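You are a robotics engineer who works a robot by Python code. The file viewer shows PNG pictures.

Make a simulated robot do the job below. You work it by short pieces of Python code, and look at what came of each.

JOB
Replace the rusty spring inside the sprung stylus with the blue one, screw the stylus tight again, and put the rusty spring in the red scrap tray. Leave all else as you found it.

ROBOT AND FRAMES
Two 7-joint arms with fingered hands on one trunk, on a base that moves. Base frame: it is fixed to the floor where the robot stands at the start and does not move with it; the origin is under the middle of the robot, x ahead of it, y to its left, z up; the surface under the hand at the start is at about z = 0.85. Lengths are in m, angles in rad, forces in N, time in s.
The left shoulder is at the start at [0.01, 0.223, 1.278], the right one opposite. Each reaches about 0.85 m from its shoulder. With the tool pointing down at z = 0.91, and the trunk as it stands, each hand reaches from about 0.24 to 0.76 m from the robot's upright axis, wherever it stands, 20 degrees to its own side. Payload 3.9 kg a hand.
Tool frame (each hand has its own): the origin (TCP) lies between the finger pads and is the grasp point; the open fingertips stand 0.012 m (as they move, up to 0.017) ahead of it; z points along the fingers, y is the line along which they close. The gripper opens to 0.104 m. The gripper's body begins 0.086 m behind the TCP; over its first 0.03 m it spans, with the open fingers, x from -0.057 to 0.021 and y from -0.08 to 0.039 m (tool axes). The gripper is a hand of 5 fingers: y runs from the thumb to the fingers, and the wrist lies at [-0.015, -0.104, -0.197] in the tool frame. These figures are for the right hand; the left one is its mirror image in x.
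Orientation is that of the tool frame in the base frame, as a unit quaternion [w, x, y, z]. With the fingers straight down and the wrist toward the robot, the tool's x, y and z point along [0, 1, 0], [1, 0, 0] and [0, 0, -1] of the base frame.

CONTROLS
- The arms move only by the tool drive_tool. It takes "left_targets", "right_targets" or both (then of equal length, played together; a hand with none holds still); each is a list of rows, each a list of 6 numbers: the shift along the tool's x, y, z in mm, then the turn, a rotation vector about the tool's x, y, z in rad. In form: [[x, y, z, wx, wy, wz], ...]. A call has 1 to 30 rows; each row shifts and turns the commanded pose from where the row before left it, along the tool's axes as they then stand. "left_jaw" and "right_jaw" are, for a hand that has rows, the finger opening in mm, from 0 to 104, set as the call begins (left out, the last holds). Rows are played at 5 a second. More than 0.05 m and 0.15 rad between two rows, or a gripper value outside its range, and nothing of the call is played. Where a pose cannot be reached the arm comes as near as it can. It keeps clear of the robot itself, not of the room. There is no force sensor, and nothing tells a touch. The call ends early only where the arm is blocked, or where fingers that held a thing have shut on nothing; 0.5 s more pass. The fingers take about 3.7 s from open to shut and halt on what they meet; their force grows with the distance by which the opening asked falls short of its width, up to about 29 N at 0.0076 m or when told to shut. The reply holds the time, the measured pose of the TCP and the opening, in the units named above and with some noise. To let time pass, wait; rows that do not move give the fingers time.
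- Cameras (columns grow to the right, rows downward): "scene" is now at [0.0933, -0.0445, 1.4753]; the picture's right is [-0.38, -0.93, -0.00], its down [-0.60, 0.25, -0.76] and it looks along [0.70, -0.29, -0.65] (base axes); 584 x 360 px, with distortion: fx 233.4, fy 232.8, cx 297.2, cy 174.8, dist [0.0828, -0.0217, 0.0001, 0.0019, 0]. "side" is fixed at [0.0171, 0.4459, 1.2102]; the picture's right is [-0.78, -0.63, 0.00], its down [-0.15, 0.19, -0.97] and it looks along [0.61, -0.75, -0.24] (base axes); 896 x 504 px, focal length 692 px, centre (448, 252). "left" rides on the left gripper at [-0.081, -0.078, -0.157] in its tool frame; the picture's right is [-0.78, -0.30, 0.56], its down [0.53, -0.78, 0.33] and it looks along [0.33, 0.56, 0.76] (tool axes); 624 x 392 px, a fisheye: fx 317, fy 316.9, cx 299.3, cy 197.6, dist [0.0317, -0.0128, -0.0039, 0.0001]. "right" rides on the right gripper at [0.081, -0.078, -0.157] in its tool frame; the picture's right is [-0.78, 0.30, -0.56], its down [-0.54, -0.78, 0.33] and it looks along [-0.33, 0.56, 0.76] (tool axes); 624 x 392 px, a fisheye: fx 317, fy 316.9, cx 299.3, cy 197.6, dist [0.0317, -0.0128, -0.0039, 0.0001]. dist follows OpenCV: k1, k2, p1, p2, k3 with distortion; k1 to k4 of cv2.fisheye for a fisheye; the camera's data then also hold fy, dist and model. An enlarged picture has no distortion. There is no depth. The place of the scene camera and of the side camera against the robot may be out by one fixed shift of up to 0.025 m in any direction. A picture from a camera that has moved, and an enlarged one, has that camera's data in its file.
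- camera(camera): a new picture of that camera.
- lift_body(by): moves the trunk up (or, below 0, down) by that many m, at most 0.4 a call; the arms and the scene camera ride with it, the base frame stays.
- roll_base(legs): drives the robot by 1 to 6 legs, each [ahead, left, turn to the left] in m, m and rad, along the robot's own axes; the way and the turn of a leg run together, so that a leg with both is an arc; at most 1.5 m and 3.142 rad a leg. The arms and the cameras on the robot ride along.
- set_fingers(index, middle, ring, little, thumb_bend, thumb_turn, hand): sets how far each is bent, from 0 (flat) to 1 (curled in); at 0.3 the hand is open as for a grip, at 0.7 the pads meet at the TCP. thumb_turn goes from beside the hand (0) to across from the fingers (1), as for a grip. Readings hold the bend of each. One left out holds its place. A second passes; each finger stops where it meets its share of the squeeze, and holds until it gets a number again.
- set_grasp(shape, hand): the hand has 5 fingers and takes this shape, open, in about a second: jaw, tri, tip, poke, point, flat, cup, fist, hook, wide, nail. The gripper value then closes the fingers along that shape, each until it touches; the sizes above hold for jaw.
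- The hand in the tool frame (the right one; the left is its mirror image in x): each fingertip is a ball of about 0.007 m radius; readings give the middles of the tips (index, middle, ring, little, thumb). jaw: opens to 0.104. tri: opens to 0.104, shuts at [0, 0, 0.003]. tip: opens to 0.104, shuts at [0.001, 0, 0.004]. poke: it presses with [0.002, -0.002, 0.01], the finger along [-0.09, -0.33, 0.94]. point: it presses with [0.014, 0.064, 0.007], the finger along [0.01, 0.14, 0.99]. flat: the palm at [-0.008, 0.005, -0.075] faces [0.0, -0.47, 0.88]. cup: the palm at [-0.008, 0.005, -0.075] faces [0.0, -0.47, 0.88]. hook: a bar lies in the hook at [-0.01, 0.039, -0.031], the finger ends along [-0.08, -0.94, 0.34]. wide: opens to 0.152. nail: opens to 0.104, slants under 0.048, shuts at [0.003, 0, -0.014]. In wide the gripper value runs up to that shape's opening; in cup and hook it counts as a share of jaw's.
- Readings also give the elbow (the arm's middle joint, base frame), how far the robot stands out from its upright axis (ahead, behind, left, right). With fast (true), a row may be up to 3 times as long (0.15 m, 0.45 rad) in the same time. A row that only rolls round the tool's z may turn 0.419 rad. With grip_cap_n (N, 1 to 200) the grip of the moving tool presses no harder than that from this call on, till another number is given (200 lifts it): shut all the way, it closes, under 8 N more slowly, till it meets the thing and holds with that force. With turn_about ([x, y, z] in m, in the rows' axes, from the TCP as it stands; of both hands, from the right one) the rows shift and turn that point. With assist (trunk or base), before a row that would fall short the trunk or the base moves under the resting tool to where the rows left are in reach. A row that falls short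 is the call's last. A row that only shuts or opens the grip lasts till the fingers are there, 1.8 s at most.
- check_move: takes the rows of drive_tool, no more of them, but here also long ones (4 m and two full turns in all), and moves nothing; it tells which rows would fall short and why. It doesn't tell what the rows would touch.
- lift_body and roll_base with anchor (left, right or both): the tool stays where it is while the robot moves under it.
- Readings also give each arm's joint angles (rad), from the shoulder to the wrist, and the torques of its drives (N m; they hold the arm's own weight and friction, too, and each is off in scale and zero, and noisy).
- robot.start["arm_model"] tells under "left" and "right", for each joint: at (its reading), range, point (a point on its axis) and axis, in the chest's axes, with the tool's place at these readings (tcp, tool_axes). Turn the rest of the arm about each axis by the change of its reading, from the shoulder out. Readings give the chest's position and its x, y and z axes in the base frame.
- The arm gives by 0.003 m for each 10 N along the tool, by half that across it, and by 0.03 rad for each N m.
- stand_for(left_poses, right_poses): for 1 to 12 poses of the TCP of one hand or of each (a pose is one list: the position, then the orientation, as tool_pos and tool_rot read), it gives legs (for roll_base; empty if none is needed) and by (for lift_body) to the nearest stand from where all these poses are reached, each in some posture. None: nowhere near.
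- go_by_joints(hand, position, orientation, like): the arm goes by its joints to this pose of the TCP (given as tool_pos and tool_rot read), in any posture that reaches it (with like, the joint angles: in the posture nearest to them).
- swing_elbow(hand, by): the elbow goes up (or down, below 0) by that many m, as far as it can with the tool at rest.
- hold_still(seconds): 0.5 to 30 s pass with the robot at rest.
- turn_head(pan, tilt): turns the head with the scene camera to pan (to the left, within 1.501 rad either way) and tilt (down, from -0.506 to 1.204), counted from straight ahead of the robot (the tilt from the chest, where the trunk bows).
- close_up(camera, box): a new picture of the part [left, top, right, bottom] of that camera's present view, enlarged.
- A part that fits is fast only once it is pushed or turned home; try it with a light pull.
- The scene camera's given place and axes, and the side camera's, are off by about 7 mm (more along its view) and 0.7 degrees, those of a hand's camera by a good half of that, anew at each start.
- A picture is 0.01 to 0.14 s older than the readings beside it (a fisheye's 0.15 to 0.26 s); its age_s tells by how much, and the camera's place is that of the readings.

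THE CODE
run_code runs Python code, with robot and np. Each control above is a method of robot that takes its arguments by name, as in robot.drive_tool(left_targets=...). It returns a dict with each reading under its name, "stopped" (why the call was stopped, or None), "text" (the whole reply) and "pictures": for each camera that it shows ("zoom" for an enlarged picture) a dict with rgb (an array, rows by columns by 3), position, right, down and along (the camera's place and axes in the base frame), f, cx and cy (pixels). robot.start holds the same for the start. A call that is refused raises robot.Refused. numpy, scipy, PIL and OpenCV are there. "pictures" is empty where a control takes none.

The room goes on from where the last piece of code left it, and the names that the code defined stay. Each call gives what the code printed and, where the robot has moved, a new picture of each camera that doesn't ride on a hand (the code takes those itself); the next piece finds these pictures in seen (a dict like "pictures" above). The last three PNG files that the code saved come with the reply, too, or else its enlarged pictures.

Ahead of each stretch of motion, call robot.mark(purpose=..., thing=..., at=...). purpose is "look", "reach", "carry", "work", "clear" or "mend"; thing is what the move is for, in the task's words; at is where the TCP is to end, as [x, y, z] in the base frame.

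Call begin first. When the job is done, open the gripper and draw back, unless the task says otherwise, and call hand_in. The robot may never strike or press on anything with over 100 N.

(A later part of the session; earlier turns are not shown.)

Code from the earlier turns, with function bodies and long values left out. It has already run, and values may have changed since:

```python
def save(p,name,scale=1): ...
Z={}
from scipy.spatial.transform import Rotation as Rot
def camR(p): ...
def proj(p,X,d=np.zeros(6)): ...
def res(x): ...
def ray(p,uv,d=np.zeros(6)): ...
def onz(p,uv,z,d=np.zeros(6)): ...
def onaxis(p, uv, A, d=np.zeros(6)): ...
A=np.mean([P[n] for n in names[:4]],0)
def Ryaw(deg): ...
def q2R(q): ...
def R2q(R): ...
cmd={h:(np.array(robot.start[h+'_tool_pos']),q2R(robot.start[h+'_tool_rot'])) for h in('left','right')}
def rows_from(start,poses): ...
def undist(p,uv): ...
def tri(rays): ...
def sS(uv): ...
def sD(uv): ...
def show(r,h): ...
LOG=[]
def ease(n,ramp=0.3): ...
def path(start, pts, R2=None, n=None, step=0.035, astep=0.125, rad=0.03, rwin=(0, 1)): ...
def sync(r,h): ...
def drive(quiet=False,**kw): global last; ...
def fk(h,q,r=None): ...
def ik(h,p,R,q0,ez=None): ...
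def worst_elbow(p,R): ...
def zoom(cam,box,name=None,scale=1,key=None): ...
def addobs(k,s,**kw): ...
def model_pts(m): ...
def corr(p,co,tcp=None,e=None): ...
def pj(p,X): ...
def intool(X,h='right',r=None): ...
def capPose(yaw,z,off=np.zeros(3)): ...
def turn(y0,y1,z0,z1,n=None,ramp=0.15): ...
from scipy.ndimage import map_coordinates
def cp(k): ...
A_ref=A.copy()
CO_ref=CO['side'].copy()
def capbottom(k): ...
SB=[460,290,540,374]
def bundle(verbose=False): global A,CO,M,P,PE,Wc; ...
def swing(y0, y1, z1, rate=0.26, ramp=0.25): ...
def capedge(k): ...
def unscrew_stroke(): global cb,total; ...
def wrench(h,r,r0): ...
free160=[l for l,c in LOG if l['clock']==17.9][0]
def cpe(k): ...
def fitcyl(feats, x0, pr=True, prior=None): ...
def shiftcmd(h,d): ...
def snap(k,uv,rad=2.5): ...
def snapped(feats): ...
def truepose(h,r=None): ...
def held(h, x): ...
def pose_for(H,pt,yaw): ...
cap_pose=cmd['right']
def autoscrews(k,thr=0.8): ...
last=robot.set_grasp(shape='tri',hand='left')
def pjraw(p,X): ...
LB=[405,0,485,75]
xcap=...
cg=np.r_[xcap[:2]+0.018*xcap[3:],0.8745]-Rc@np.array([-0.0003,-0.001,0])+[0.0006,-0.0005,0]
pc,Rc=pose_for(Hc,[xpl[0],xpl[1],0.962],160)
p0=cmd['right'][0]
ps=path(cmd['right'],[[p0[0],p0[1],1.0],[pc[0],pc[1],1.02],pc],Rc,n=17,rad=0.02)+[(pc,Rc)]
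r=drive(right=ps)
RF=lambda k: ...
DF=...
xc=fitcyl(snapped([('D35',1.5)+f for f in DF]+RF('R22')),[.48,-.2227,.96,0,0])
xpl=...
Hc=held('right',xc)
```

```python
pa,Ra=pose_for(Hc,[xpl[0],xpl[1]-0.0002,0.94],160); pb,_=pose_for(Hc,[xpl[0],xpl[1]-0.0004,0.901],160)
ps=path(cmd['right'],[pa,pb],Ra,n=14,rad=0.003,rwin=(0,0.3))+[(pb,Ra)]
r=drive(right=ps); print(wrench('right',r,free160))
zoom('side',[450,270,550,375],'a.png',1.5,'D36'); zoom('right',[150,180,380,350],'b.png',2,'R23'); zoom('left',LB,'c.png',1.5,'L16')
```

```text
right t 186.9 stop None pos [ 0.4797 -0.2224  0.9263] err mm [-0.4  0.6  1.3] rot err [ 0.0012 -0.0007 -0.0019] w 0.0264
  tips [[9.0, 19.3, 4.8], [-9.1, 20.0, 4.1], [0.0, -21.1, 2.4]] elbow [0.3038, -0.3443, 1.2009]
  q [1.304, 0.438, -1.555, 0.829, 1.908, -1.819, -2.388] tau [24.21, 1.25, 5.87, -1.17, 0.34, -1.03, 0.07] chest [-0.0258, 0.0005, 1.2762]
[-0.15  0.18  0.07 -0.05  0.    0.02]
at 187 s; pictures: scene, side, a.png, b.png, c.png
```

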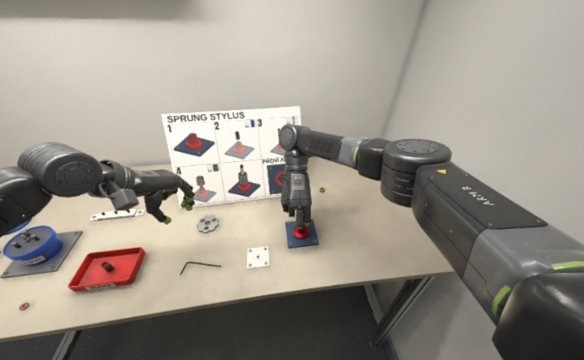

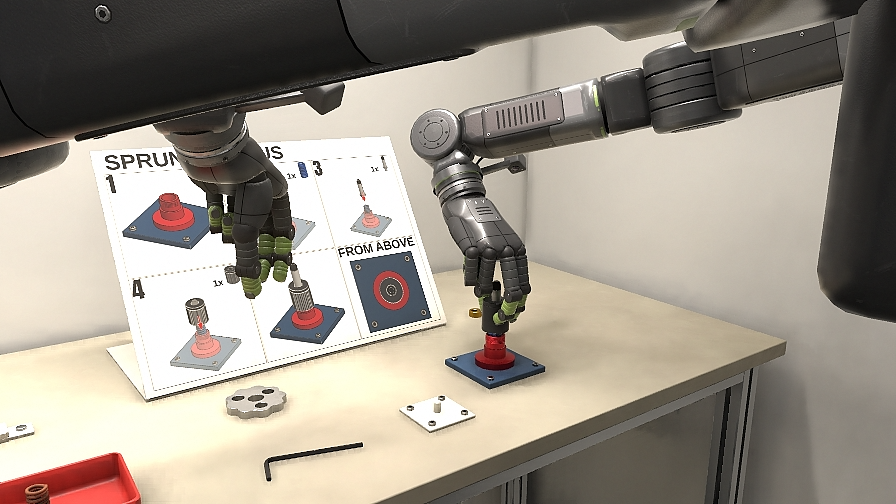

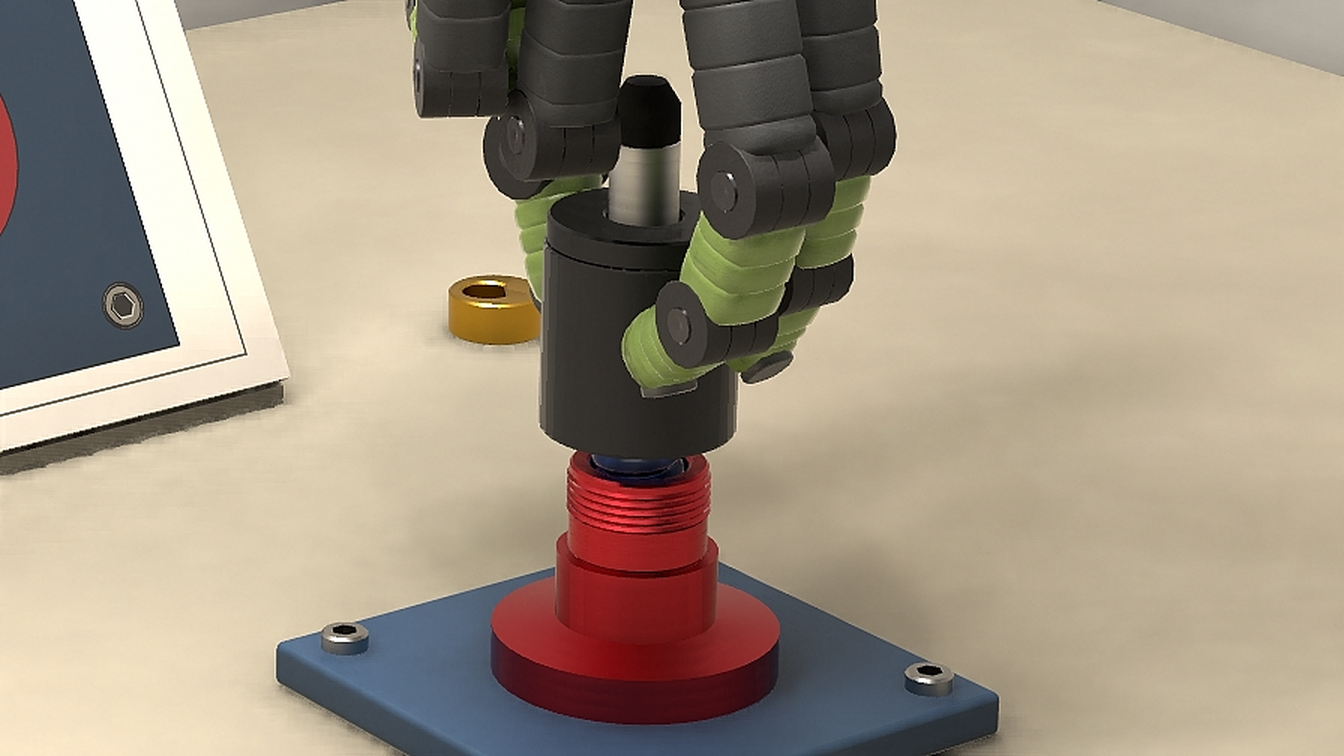

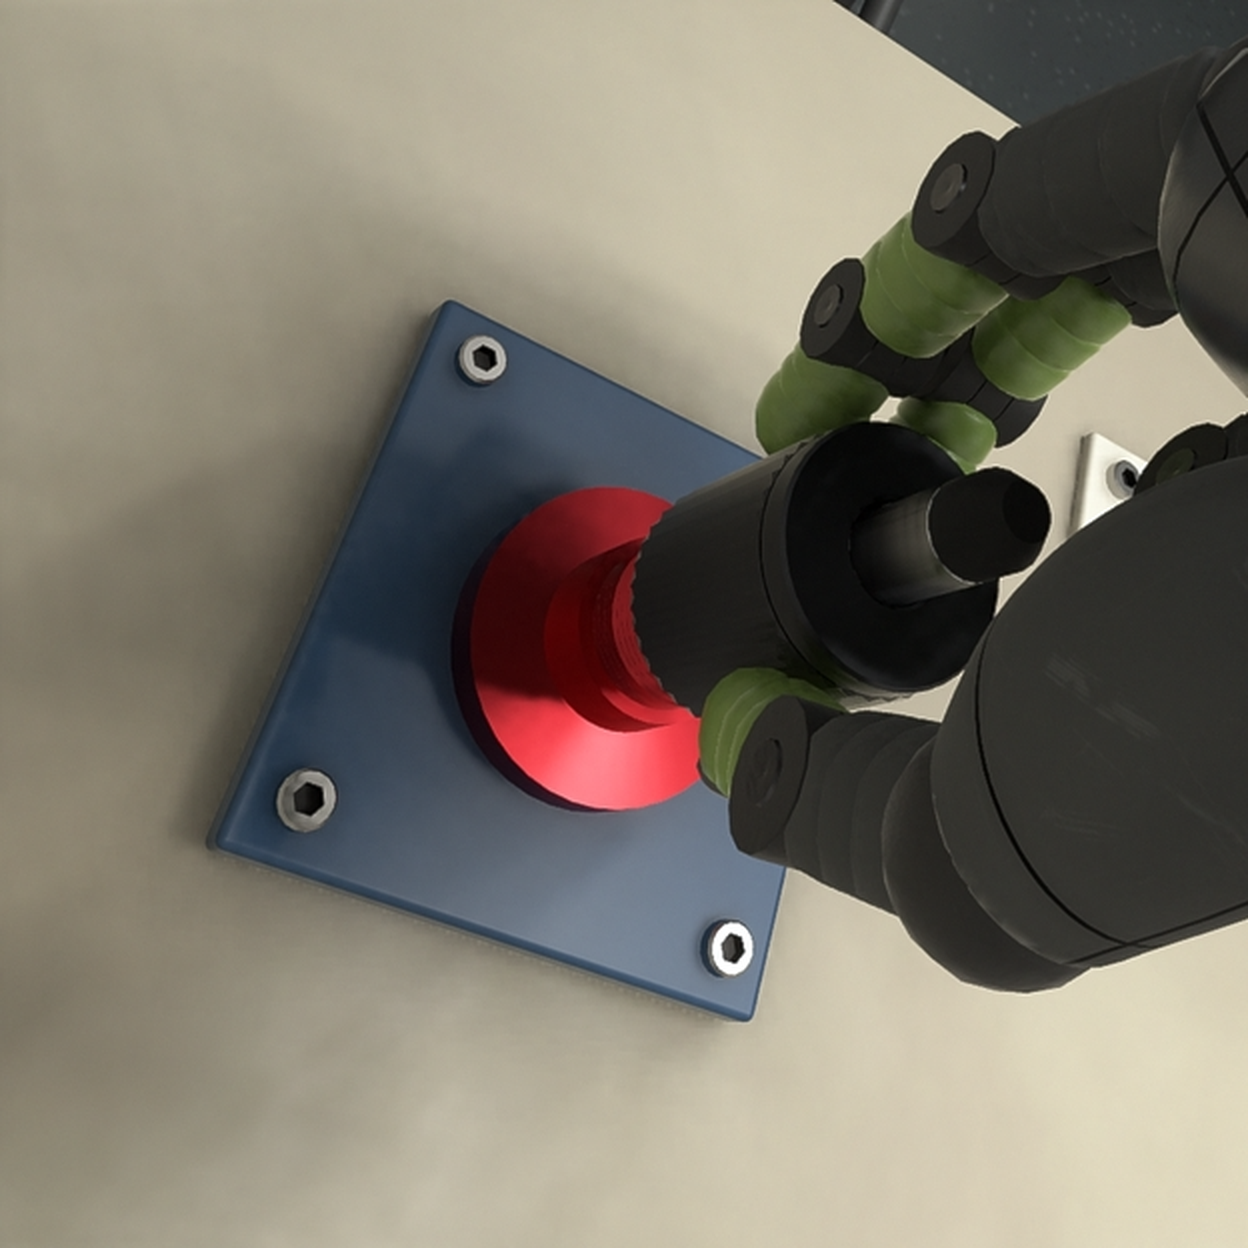

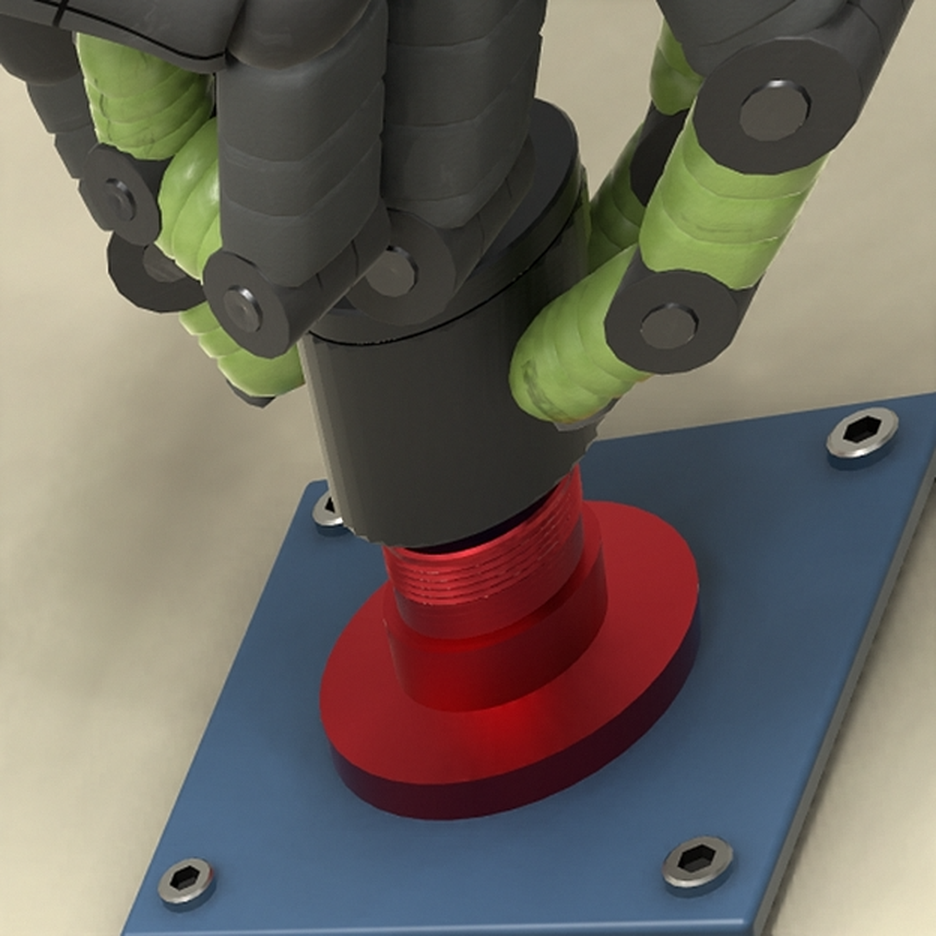

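```python
autoscrews('R23'); autoscrews('L16'); bundle()
xc=fitcyl(snapped([('D36',1.5,'s',0,.0169,[(541,330),(539,410),(737,390),(736,425)]),('D36',1.5,'c',0,.0168,[(552,440),(580,451),(700,452),(722,445)]),('D36',1.5,'c',.0372,.0164,[(560,200),(590,191),(690,193)]),
 ('L16',1.5,'s',0,.0169,[(310,420),(320,465)]),('L16',1.5,'c',0,.0168,[(580,455),(380,543),(345,530)])]+RF('R23')),[.48,-.2227,.90,0,0])
xh=fitcyl(snapped([('D36',1.5,'s',0,.0138,[(556,555),(555,610),(718,555),(717,610)]),('D36',1.5,'s',0,.012,[(567,485),(711,485)]),('R23',2,'c',0,.025,[(600,487),(510,535),(470,640),(510,765),(610,808)]),('L16',1.5,'c',0,.025,[(699,585),(320,690),(450,784)])]),[.48,-.2227,.865,0,0])
print(truepose('right')[0]-cmd['right'][0],cmd['right'][0])
```

```text
R23 {'B2': [242.4, 178.9], 'B3': [154.6, 399.5], 'B4': [366.7, 474.2], 'W2': [564.5, 238.9]}
L16 {'B1': [464.0, 572.0], 'B2': [574.9, 286.4], 'B4': [123.0, 585.4]}
{('scene', 173.1): [0.0, 0.0, -0.0, 0.0, 0.1, 0.1], ('right', 183.7): [0.2, 0.6, 0.2, 0.7, -0.4, 1.4], ('right', 186.9): [-0.0, -0.5, -0.3, 0.1, 0.1, 1.0], ('left', 186.9): [0.4, 0.2, 0.3, -0.8, -0.9, 0.3]}
cost 166.0 M [ 0.4798 -0.2226  0.8606 -0.2558  0.036   0.4547 -0.0817  0.8565 -0.2562  0.021   0.9634  0.4548 -0.0817  0.8869] sd [0.0002 0.0002 0.0004]
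fit [ 0.4803 -0.2227  0.9022] tilt deg [-0.7 -0.3] res [ 0.2  0.1 -0.2 -0.2  0.3  0.3  0.2  0.   0.2  0.1  0.1 -0.  -0.1 -0.2 -0.5 -0.3 -0.5  0.5 -0.2  0.1  0.2 -0.2 -0.3  0.2 -0.1 -0.2 -0.4  0.   0.1  0. ]
fit [ 0.4797 -0.2223  0.8651] tilt deg [ 0.  -1.4] res [-0.1  0.1  0.1  0.   0.4  0.2 -0.   0.  -0.1  0.1 -0.  -0.  -0.  -0. ]
[-0.0004  0.0001  0.001 ] [ 0.4801 -0.223   0.925 ]
at 187 s; pictures: none, as the robot has not moved
```

```python
rfree=last
p,R=cmd['right']; p1=p+[-0.0004,0,-0.0115]
r=drive(right=path(cmd['right'],[p+[-0.0004,0,-0.003],p1],n=7,rad=0.001)+[(p1,R)]); print(wrench('right',r,rfree))
print(capedge(zoom('side',SB,'a.png',1.5,'D37'))); zoom('right',[150,180,380,350],'b.png',1.5,'R24')
```

```text
right t 188.6 stop None pos [ 0.4794 -0.2237  0.9168] err mm [-0.3 -0.7  3.3] rot err [ 0.0024 -0.0024 -0.0019] w 0.0262
  tips [[9.0, 19.3, 4.8], [-9.1, 20.0, 4.1], [0.0, -21.1, 2.4]] elbow [0.3052, -0.3387, 1.1926]
  q [1.286, 0.428, -1.555, 0.808, 1.897, -1.806, -2.405] tau [22.41, 1.69, 4.83, -1.2, 0.13, -0.86, 0.12] chest [-0.0262, 0.0009, 1.2762]
[-0.83 -0.29 -3.63 -0.02 -0.   -0.05]
[0.8919 0.892  0.8918]
at 189 s; pictures: scene, side, a.png, b.png
```

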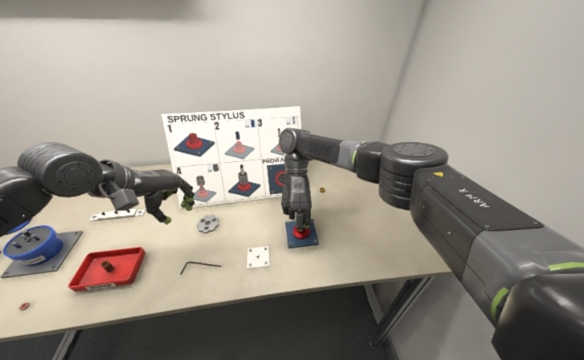

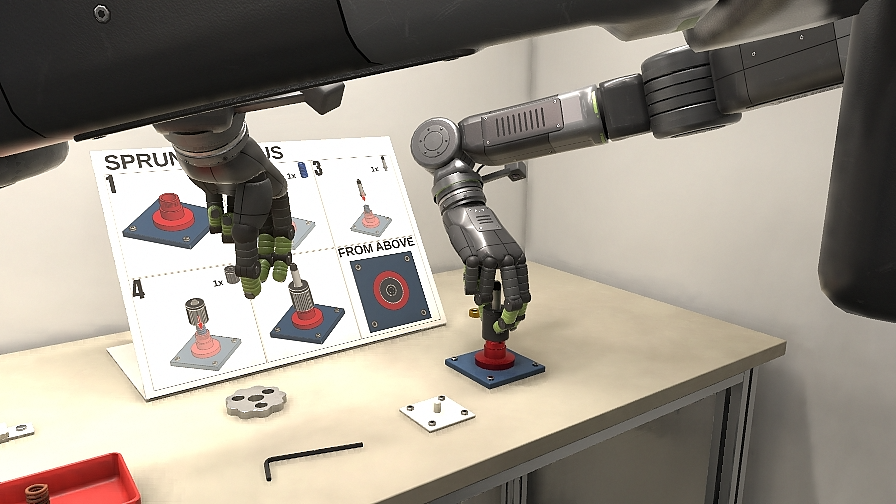

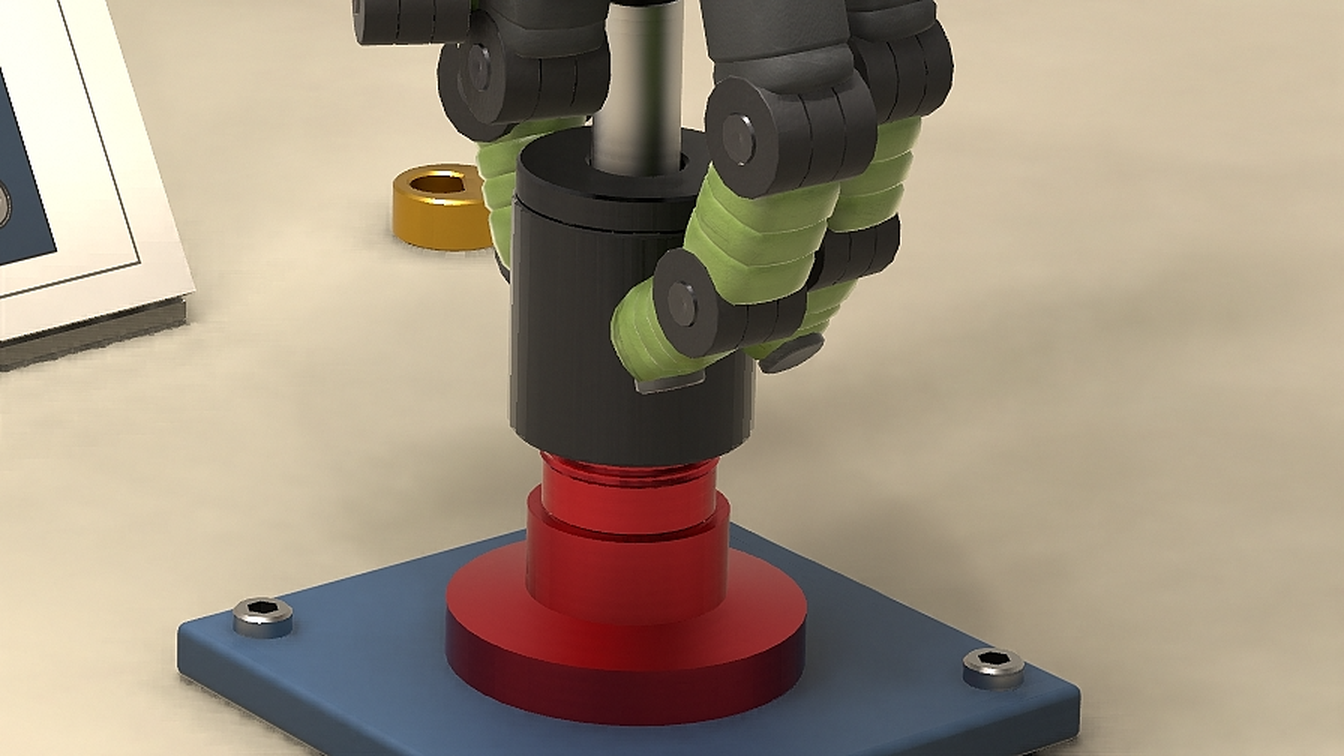

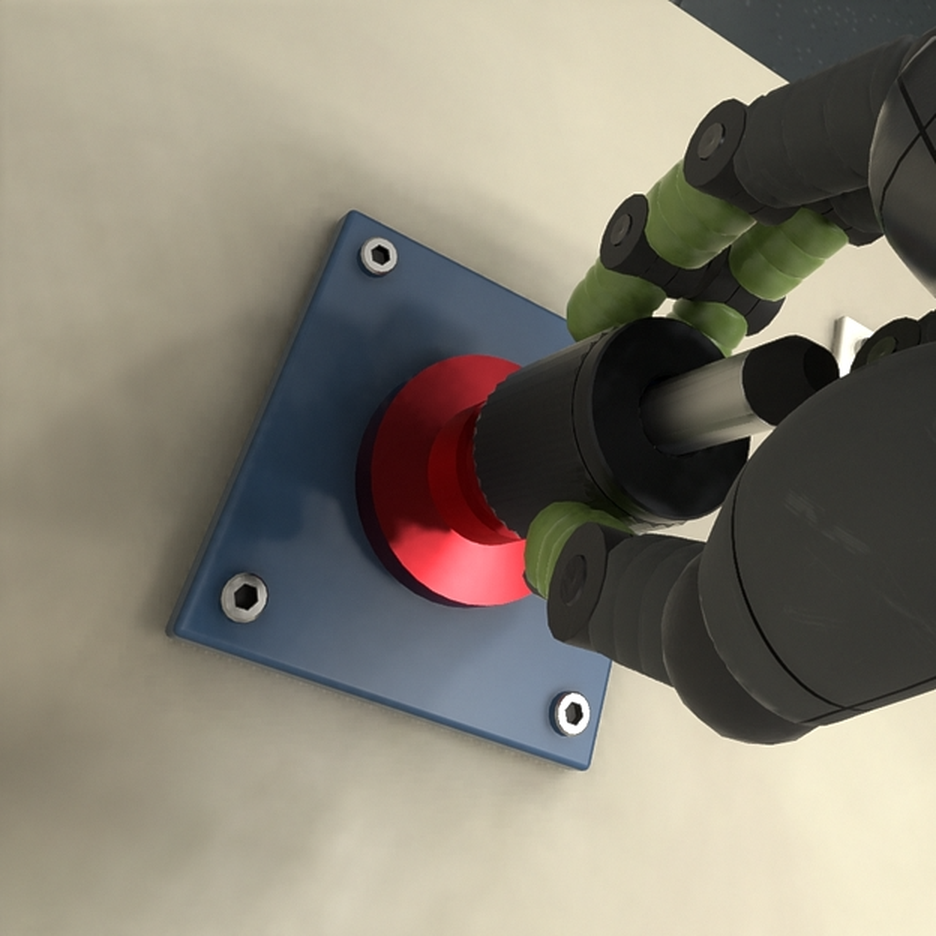

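```python
def rows_from(start,poses):
    p,R=start; p=np.array(p,float); out=[]
    for p2,R2 in poses:
        s=np.round(R.T@(np.asarray(p2)-p)*1000,1); w=np.round(Rot.from_matrix(R.T@R2).as_rotvec(),3)
        if abs(w[2])>0.15: s=s*0; w[:2]=0
        out.append([float(v) for v in np.r_[s,w]]); p=p+R@s/1000; R=R@Rot.from_rotvec(w).as_matrix()
    return out
ct=np.zeros(3)
z=cmd['right'][0][2]
robot.mark(purpose='work',thing='cap of the sprung stylus (screw on)',at=[float(A[0]),float(A[1]),float(z-0.0008)])
r=drive(right=turn(160,-45,z,z-0.0008,n=30))
free45=[l for l,c in LOG if l['clock']==22.1][0]; print(wrench('right',r,free45))
print(capedge(zoom('side',SB,'a.png',1.5,'D38'))); zoom('right',[150,180,380,350],'b.png',1.5,'R25')
```

```text
right t 194.9 stop None pos [ 0.4784 -0.221   0.915 ] err mm [-1.4  1.6  2.3] rot err [ 0.0041 -0.0048 -0.004 ] w 0.0251
  tips [[9.0, 19.3, 4.8], [-8.5, 18.3, 3.7], [0.7, -21.0, 3.5]] elbow [0.2403, -0.4212, 1.1493]
  q [1.051, 0.7, -1.417, 1.813, 0.525, -1.688, 1.885] tau [16.19, 4.87, 6.51, -0.35, -0.63, -1.14, 0.12] chest [-0.0277, -0.0008, 1.2774]
[-2.05 -2.51 -1.97  0.01 -0.07 -0.08]
[0.8911 0.8912 0.891 ]
at 195 s; pictures: scene, side, a.png, b.png
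```

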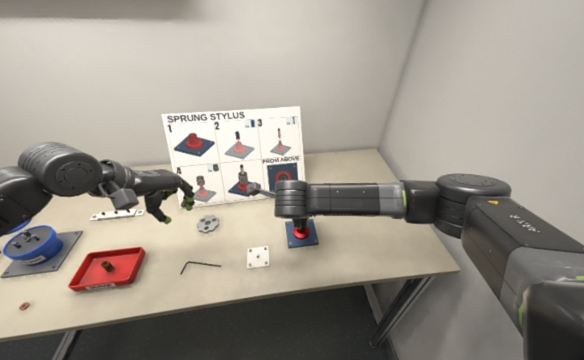

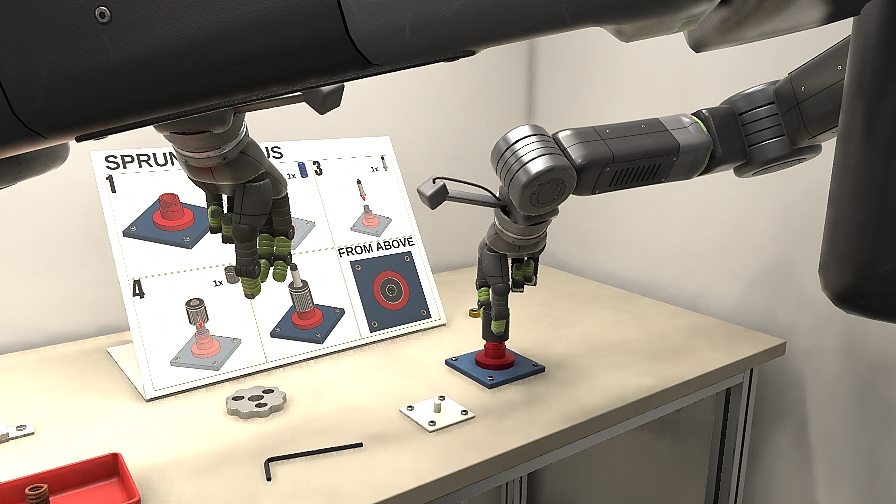

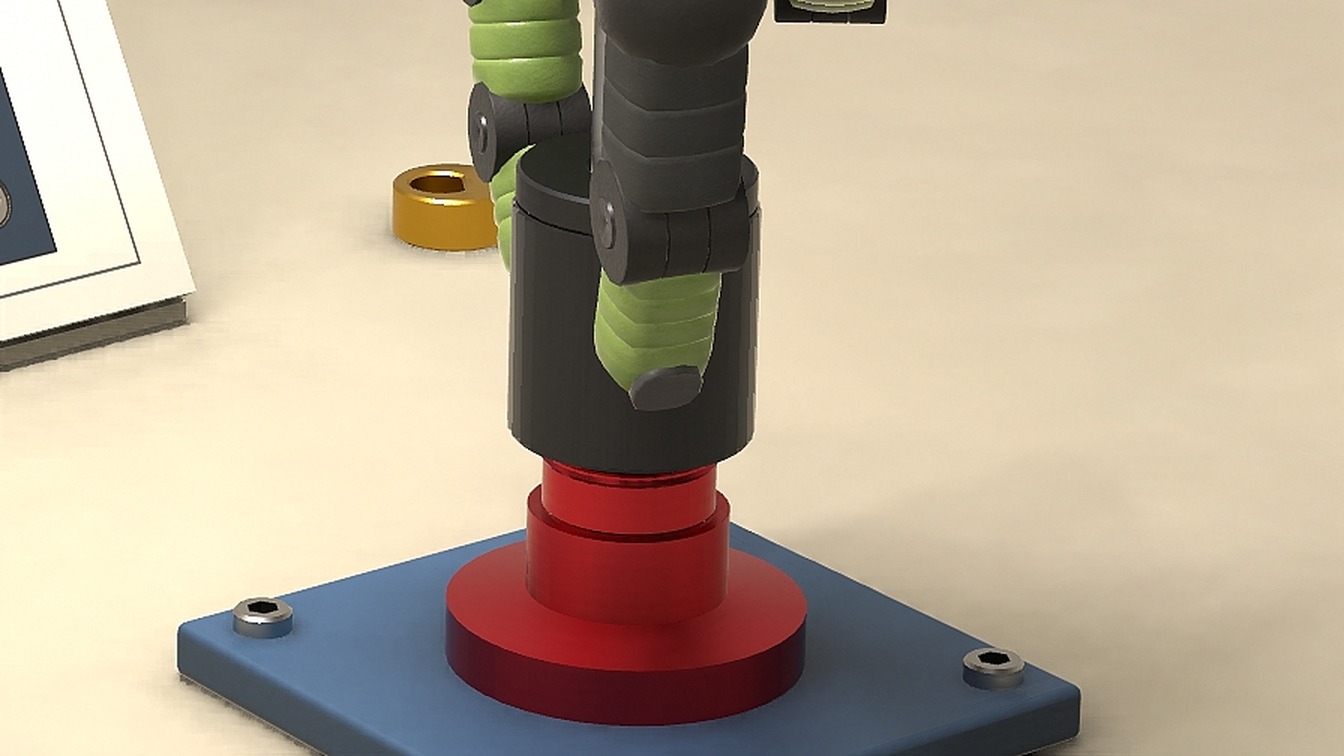

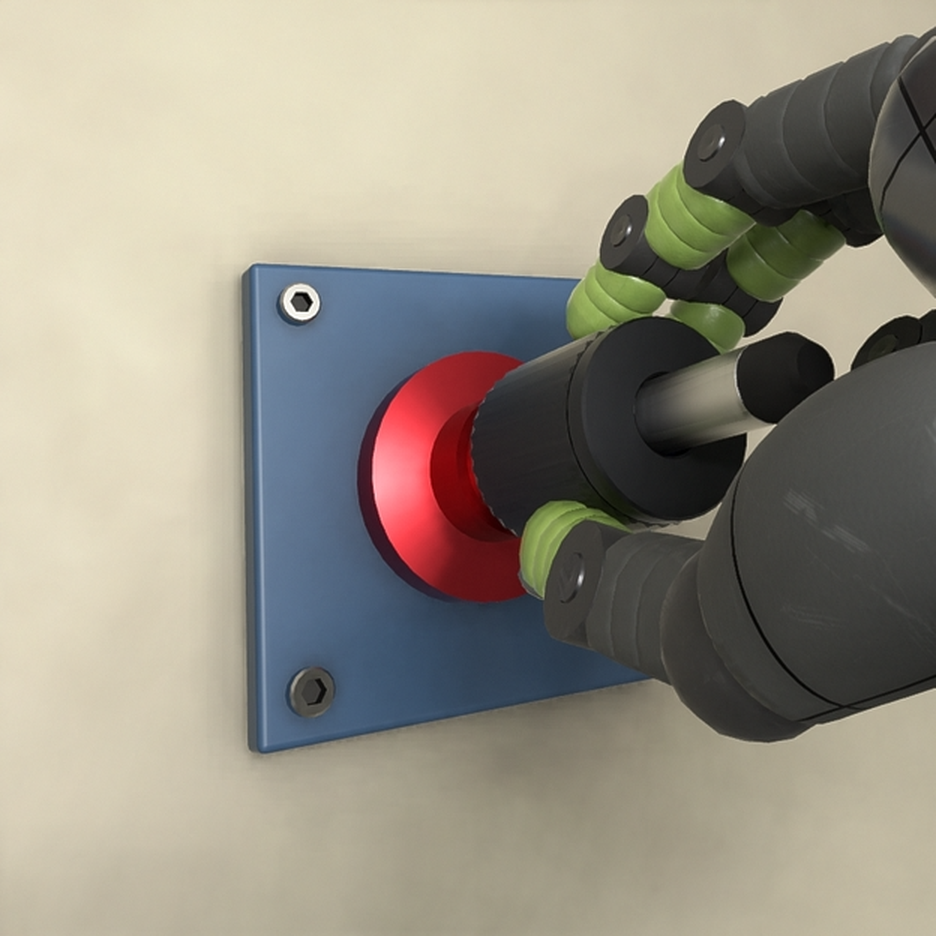

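```python
ce=0.8911; yaw_now=-45; errs=[]
def regrip(cap=18):
    global yaw_now,rfree
    z=0.9100+(ce-0.8859)
    robot.mark(purpose='work',thing='cap of the sprung stylus (regrip and screw on)',at=[float(A[0]),float(A[1]),float(z-0.0009)])
    drive(right=[cmd['right']],right_jaw=50,quiet=True)
    rfree=drive(right=swing(yaw_now,165,z),quiet=True); yaw_now=165
    errs.append(np.array(rfree['right_tool_pos'])-cmd['right'][0]); print('free err',errs[-1]*1000,'elbow',rfree['right_elbow'])
    drive(right=[cmd['right']],right_jaw=0,grip_cap_n=cap,quiet=True)
    return z
def screw_stroke():
    global ce,yaw_now
    z=regrip()
    r=drive(right=turn(165,-50,z,z-0.0009,n=30,ramp=0.14),quiet=True); yaw_now=-50
    p=zoom('side',SB,'c.png',1.2); c1=capedge(p); print('drop',round((ce-c1[0])*1000,2),c1,capbottom(p),wrench('right',r,free45),(np.array(r['right_tool_pos'])-cmd['right'][0])*1000)
    d=ce-c1[0]; ce=c1[0]; return d
for i in range(2):
    if not 0.0006<screw_stroke()<0.0012: break
```

```text
free err [-0.4532 -0.4452  1.    ] elbow [0.3082, -0.3332, 1.205]
drop 0.92 [0.8902 0.8902 0.8901] (0.88985, 0.00042) [-3.54 -3.46  3.62  0.02  0.05 -0.13] [0.0468 0.0548 1.6   ]
free err [-1.3532 -1.8452  2.22  ] elbow [0.3109, -0.3369, 1.2059]
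drop 0.87 [0.8893 0.8894 0.8892] (0.88895, 8e-05) [-3.44 -4.1   3.01 -0.02  0.05 -0.12] [0.4468 1.4548 2.32  ]
at 223 s; pictures: scene, side, c.png
```

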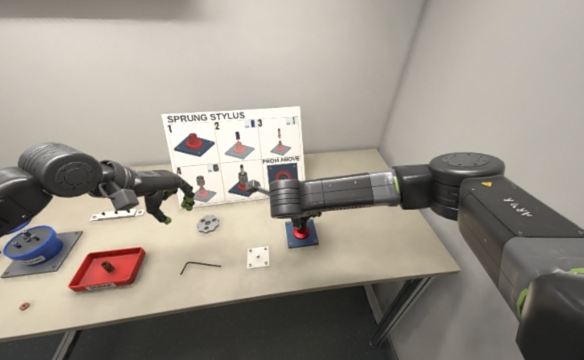

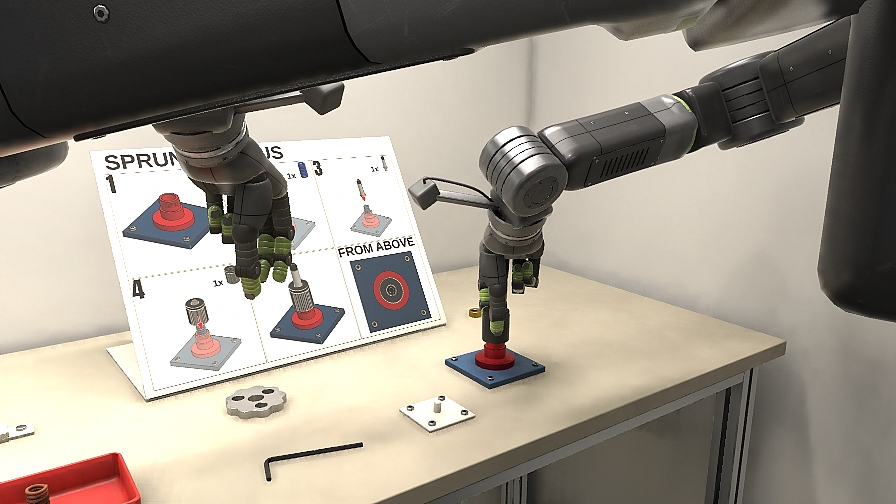

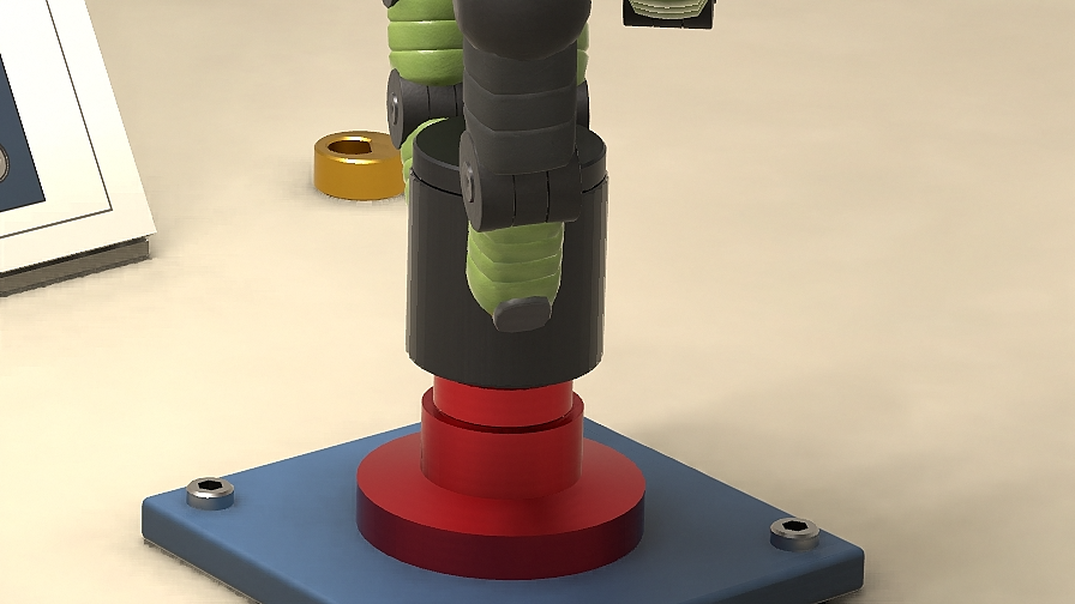

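```python
shiftcmd('right',[-0.0008,-0.001,0.0015])
for i in range(3):
    d=screw_stroke(); shiftcmd('right',0.4*errs[-1])
    if not 0.0006<d<0.0012: break
```

```text
free err [ 0.4468  0.1548 -0.21  ] elbow [0.3114, -0.3308, 1.2111]
drop 0.89 [0.8884 0.8885 0.8884] (0.88815, 2e-05) [ 0.62  3.11  0.23 -0.03  0.13 -0.1 ] [ 0.1468 -0.4452 -1.41  ]
free err [-0.9532  0.5548 -0.72  ] elbow [0.312, -0.3309, 1.2093]
drop 0.91 [0.8875 0.8875 0.8875] (0.8873, 2e-05) [ 2.41  3.3   1.95 -0.01  0.2  -0.07] [-1.3532  0.7548  0.78  ]
free err [ 0.3468  1.3548 -0.41  ] elbow [0.3147, -0.3305, 1.2113]
drop 0.86 [0.8867 0.8867 0.8866] (0.8864, 2e-05) [ 0.67  2.14  3.68 -0.04  0.18 -0.07] [-0.0532 -1.4452 -0.11  ]
at 266 s; pictures: scene, side, c.png
```

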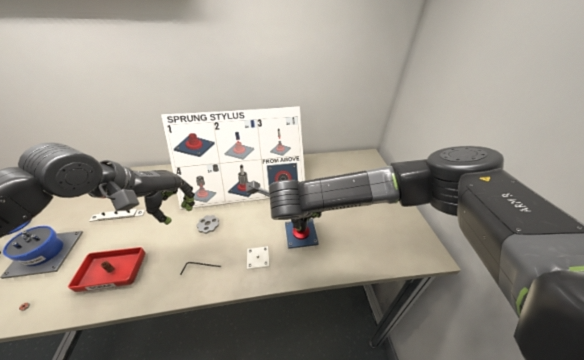

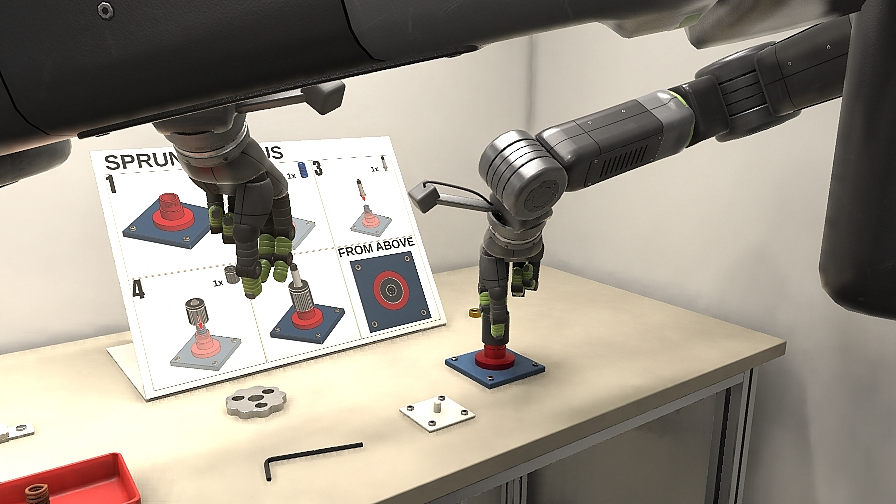

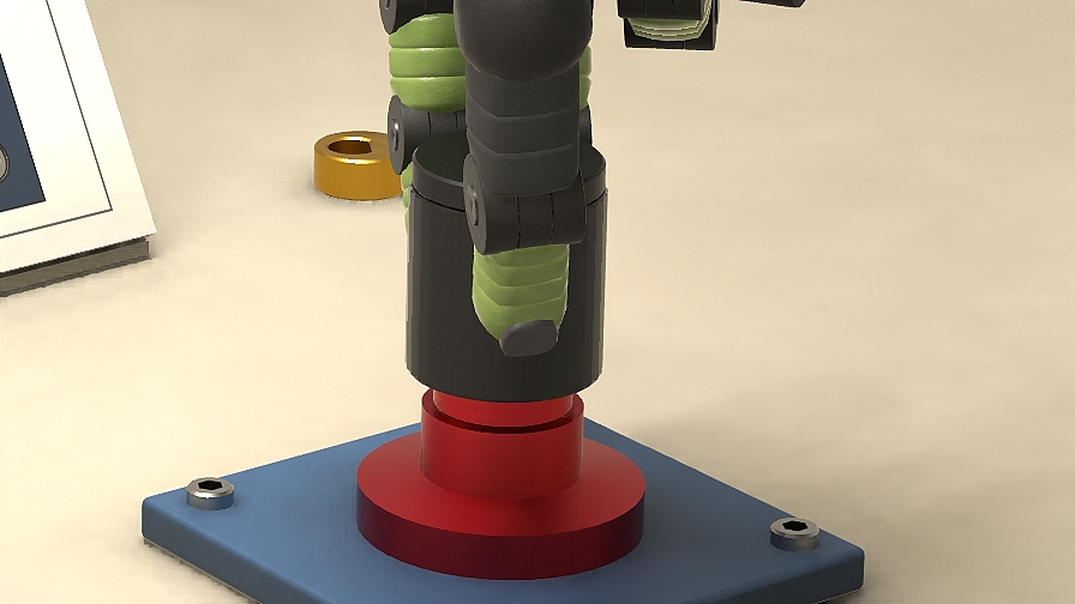

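```python
z=regrip(200)
zoom('right',[245,205,365,325],'a.png',1.5,'T0')
r=drive(right=turn(165,-5,z,z-0.0007,n=26,ramp=0.18)); yaw_now=-5
p=zoom('side',SB,'c.png',1.2); print(capedge(p),capbottom(p),[capbottom(k) for k in('D2','D5')])
zoom('right',[245,205,365,325],'b.png',1.5,'T1'); rA=r
```

```text
free err [ 1.5468 -0.5452 -0.25  ] elbow [0.311, -0.3314, 1.2129]
right t 280.4 stop None pos [ 0.4793 -0.2214  0.9106] err mm [-0.5  1.2  0.5] rot err [-0.0014  0.0015 -0.0047] w 0.0219
  tips [[8.9, 18.2, 3.1], [-9.1, 19.5, 3.7], [-3.1, -20.7, 1.6]] elbow [0.2244, -0.4636, 1.2194]
  q [1.33, 0.892, -1.822, 1.901, 0.572, -1.051, 1.484] tau [19.05, 3.95, 9.06, -1.48, -1.26, -0.75, 0.2] chest [-0.0278, -0.0006, 1.2778]
[0.886  0.8861 0.8859] (0.88575, 2e-05) [(0.88575, 2e-05), (0.88575, 4e-05)]
at 280 s; pictures: scene, side, a.png, c.png, b.png
```

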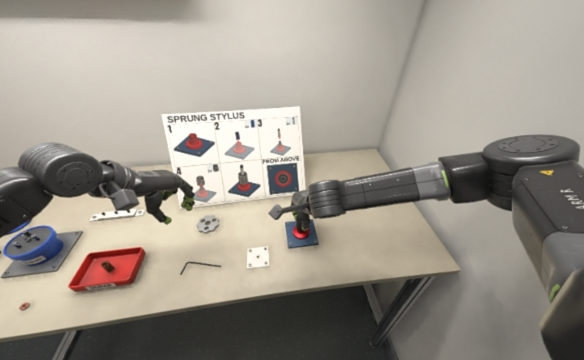

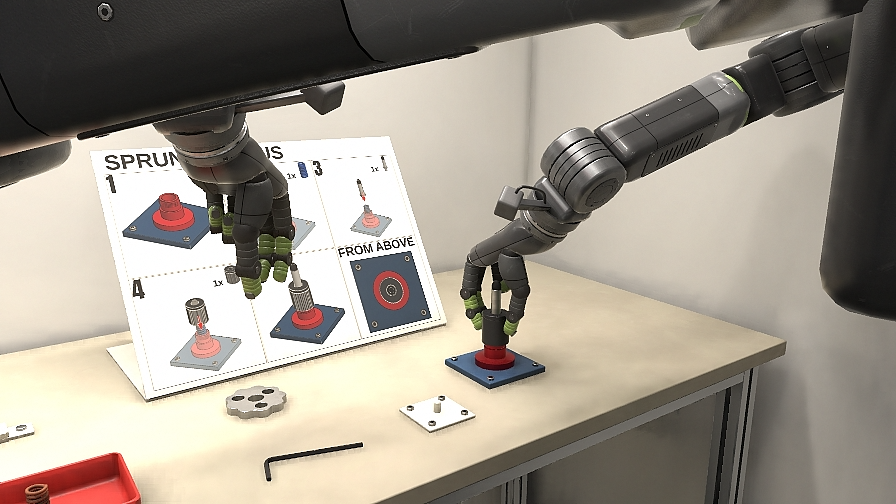

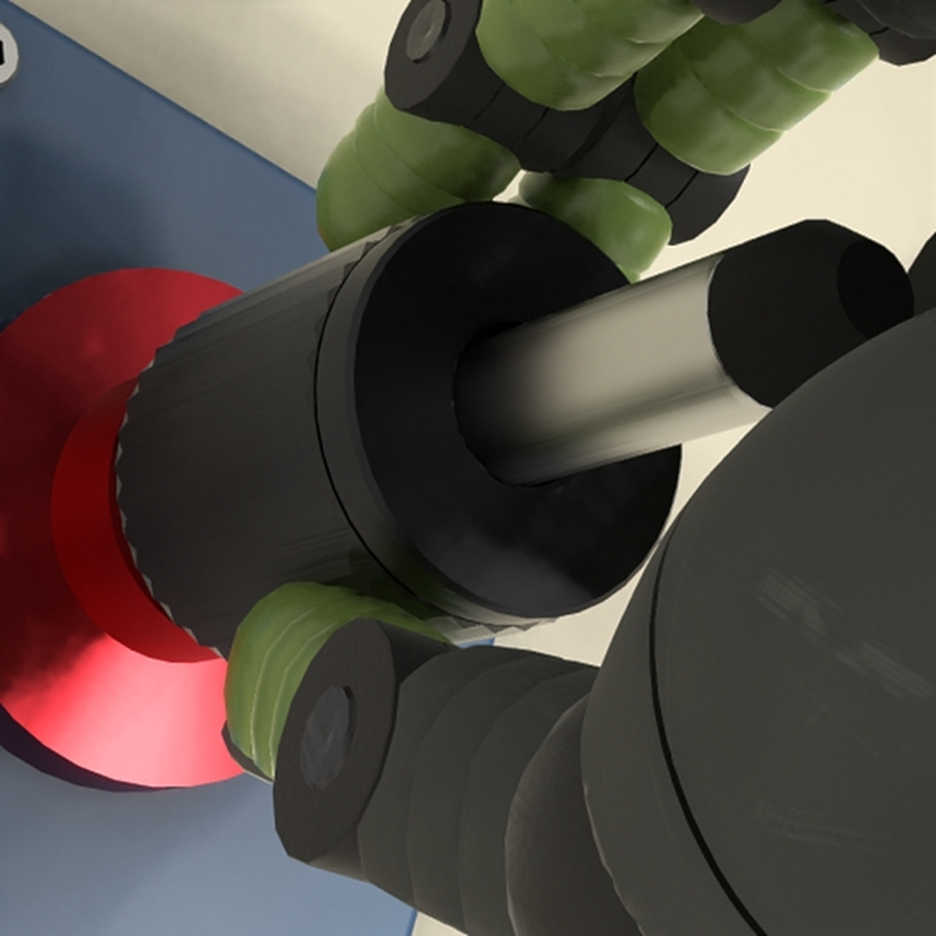

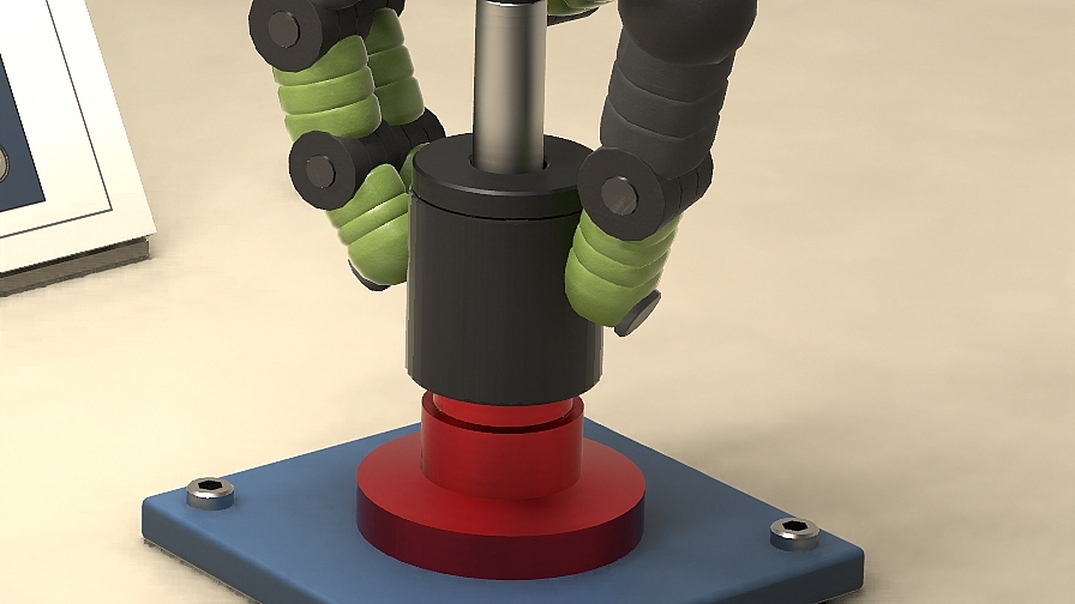

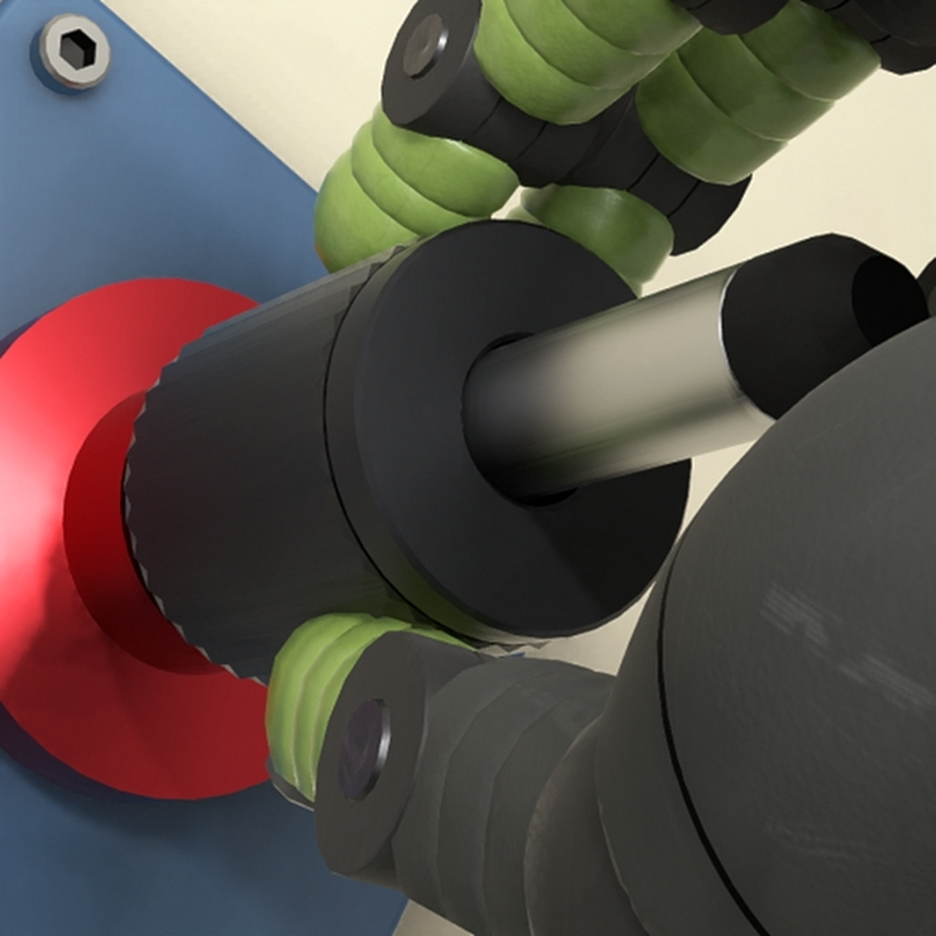

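```python
def capfine(p):
    p=corr(p,CO_ref); im=p['rgb'].astype(float); red=im[...,0]-im[...,1]
    n=p['position'][:2]-A_ref[:2]; a0=np.arctan2(n[1],n[0]); zs=np.arange(0.8845,0.887,0.00001); out=[]
    for a in np.linspace(-0.45,0.45,91):
        X=np.c_[np.full(len(zs),A_ref[0]+0.0168*np.cos(a0+a)),np.full(len(zs),A_ref[1]+0.0168*np.sin(a0+a)),zs]
        uv=pj(p,X); v=map_coordinates(red,[uv[:,1]-.5,uv[:,0]-.5],order=1); th=(v[:30].mean()+v[-30:].mean())/2; out.append(zs[np.where(v>th)[0][-1]])
    return round(float(np.mean(out))*1000,3)
FB=[470,325,525,365]
print('before',capfine(p),capfine(zoom('side',FB,None,1,'F0')),'start',capfine(Z['D2']),'same box now',capfine(zoom('side',[440,275,555,390])))
robot.mark(purpose='work',thing='cap of the sprung stylus (tighten)',at=[float(v) for v in cmd['right'][0]])
z=cmd['right'][0][2]
r=drive(right=turn(-5,-30,z,z,n=8,ramp=0.25)+[capPose(-30,z)]); yaw_now=-30
p=zoom('side',SB,'c.png',1.2); print('after',capfine(p),capfine(zoom('side',FB,None,1,'F1')),capfine(zoom('side',[440,275,555,390])))
zoom('right',[245,205,365,325],'b.png',1.5,'T2')
```

```text
before 885.786 885.771 start 885.727 same box now 885.791
right t 282.5 stop None pos [ 0.4808 -0.2202  0.909 ] err mm [ 1.   2.4 -1. ] rot err [ 0.004  -0.0069  0.009 ] w 0.0215
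  tips [[9.0, 17.6, 2.3], [-7.6, 19.9, 3.9], [-5.1, -21.6, 2.5]] elbow [0.2492, -0.4372, 1.2028]
  q [1.286, 0.773, -1.761, 1.868, 0.59, -1.389, 1.843] tau [19.89, 7.03, 7.65, -1.95, -1.08, -2.32, 0.39] chest [-0.0272, 0.0004, 1.2758]
after 885.742 885.721 885.737
at 283 s; pictures: scene, side, c.png, b.png
```

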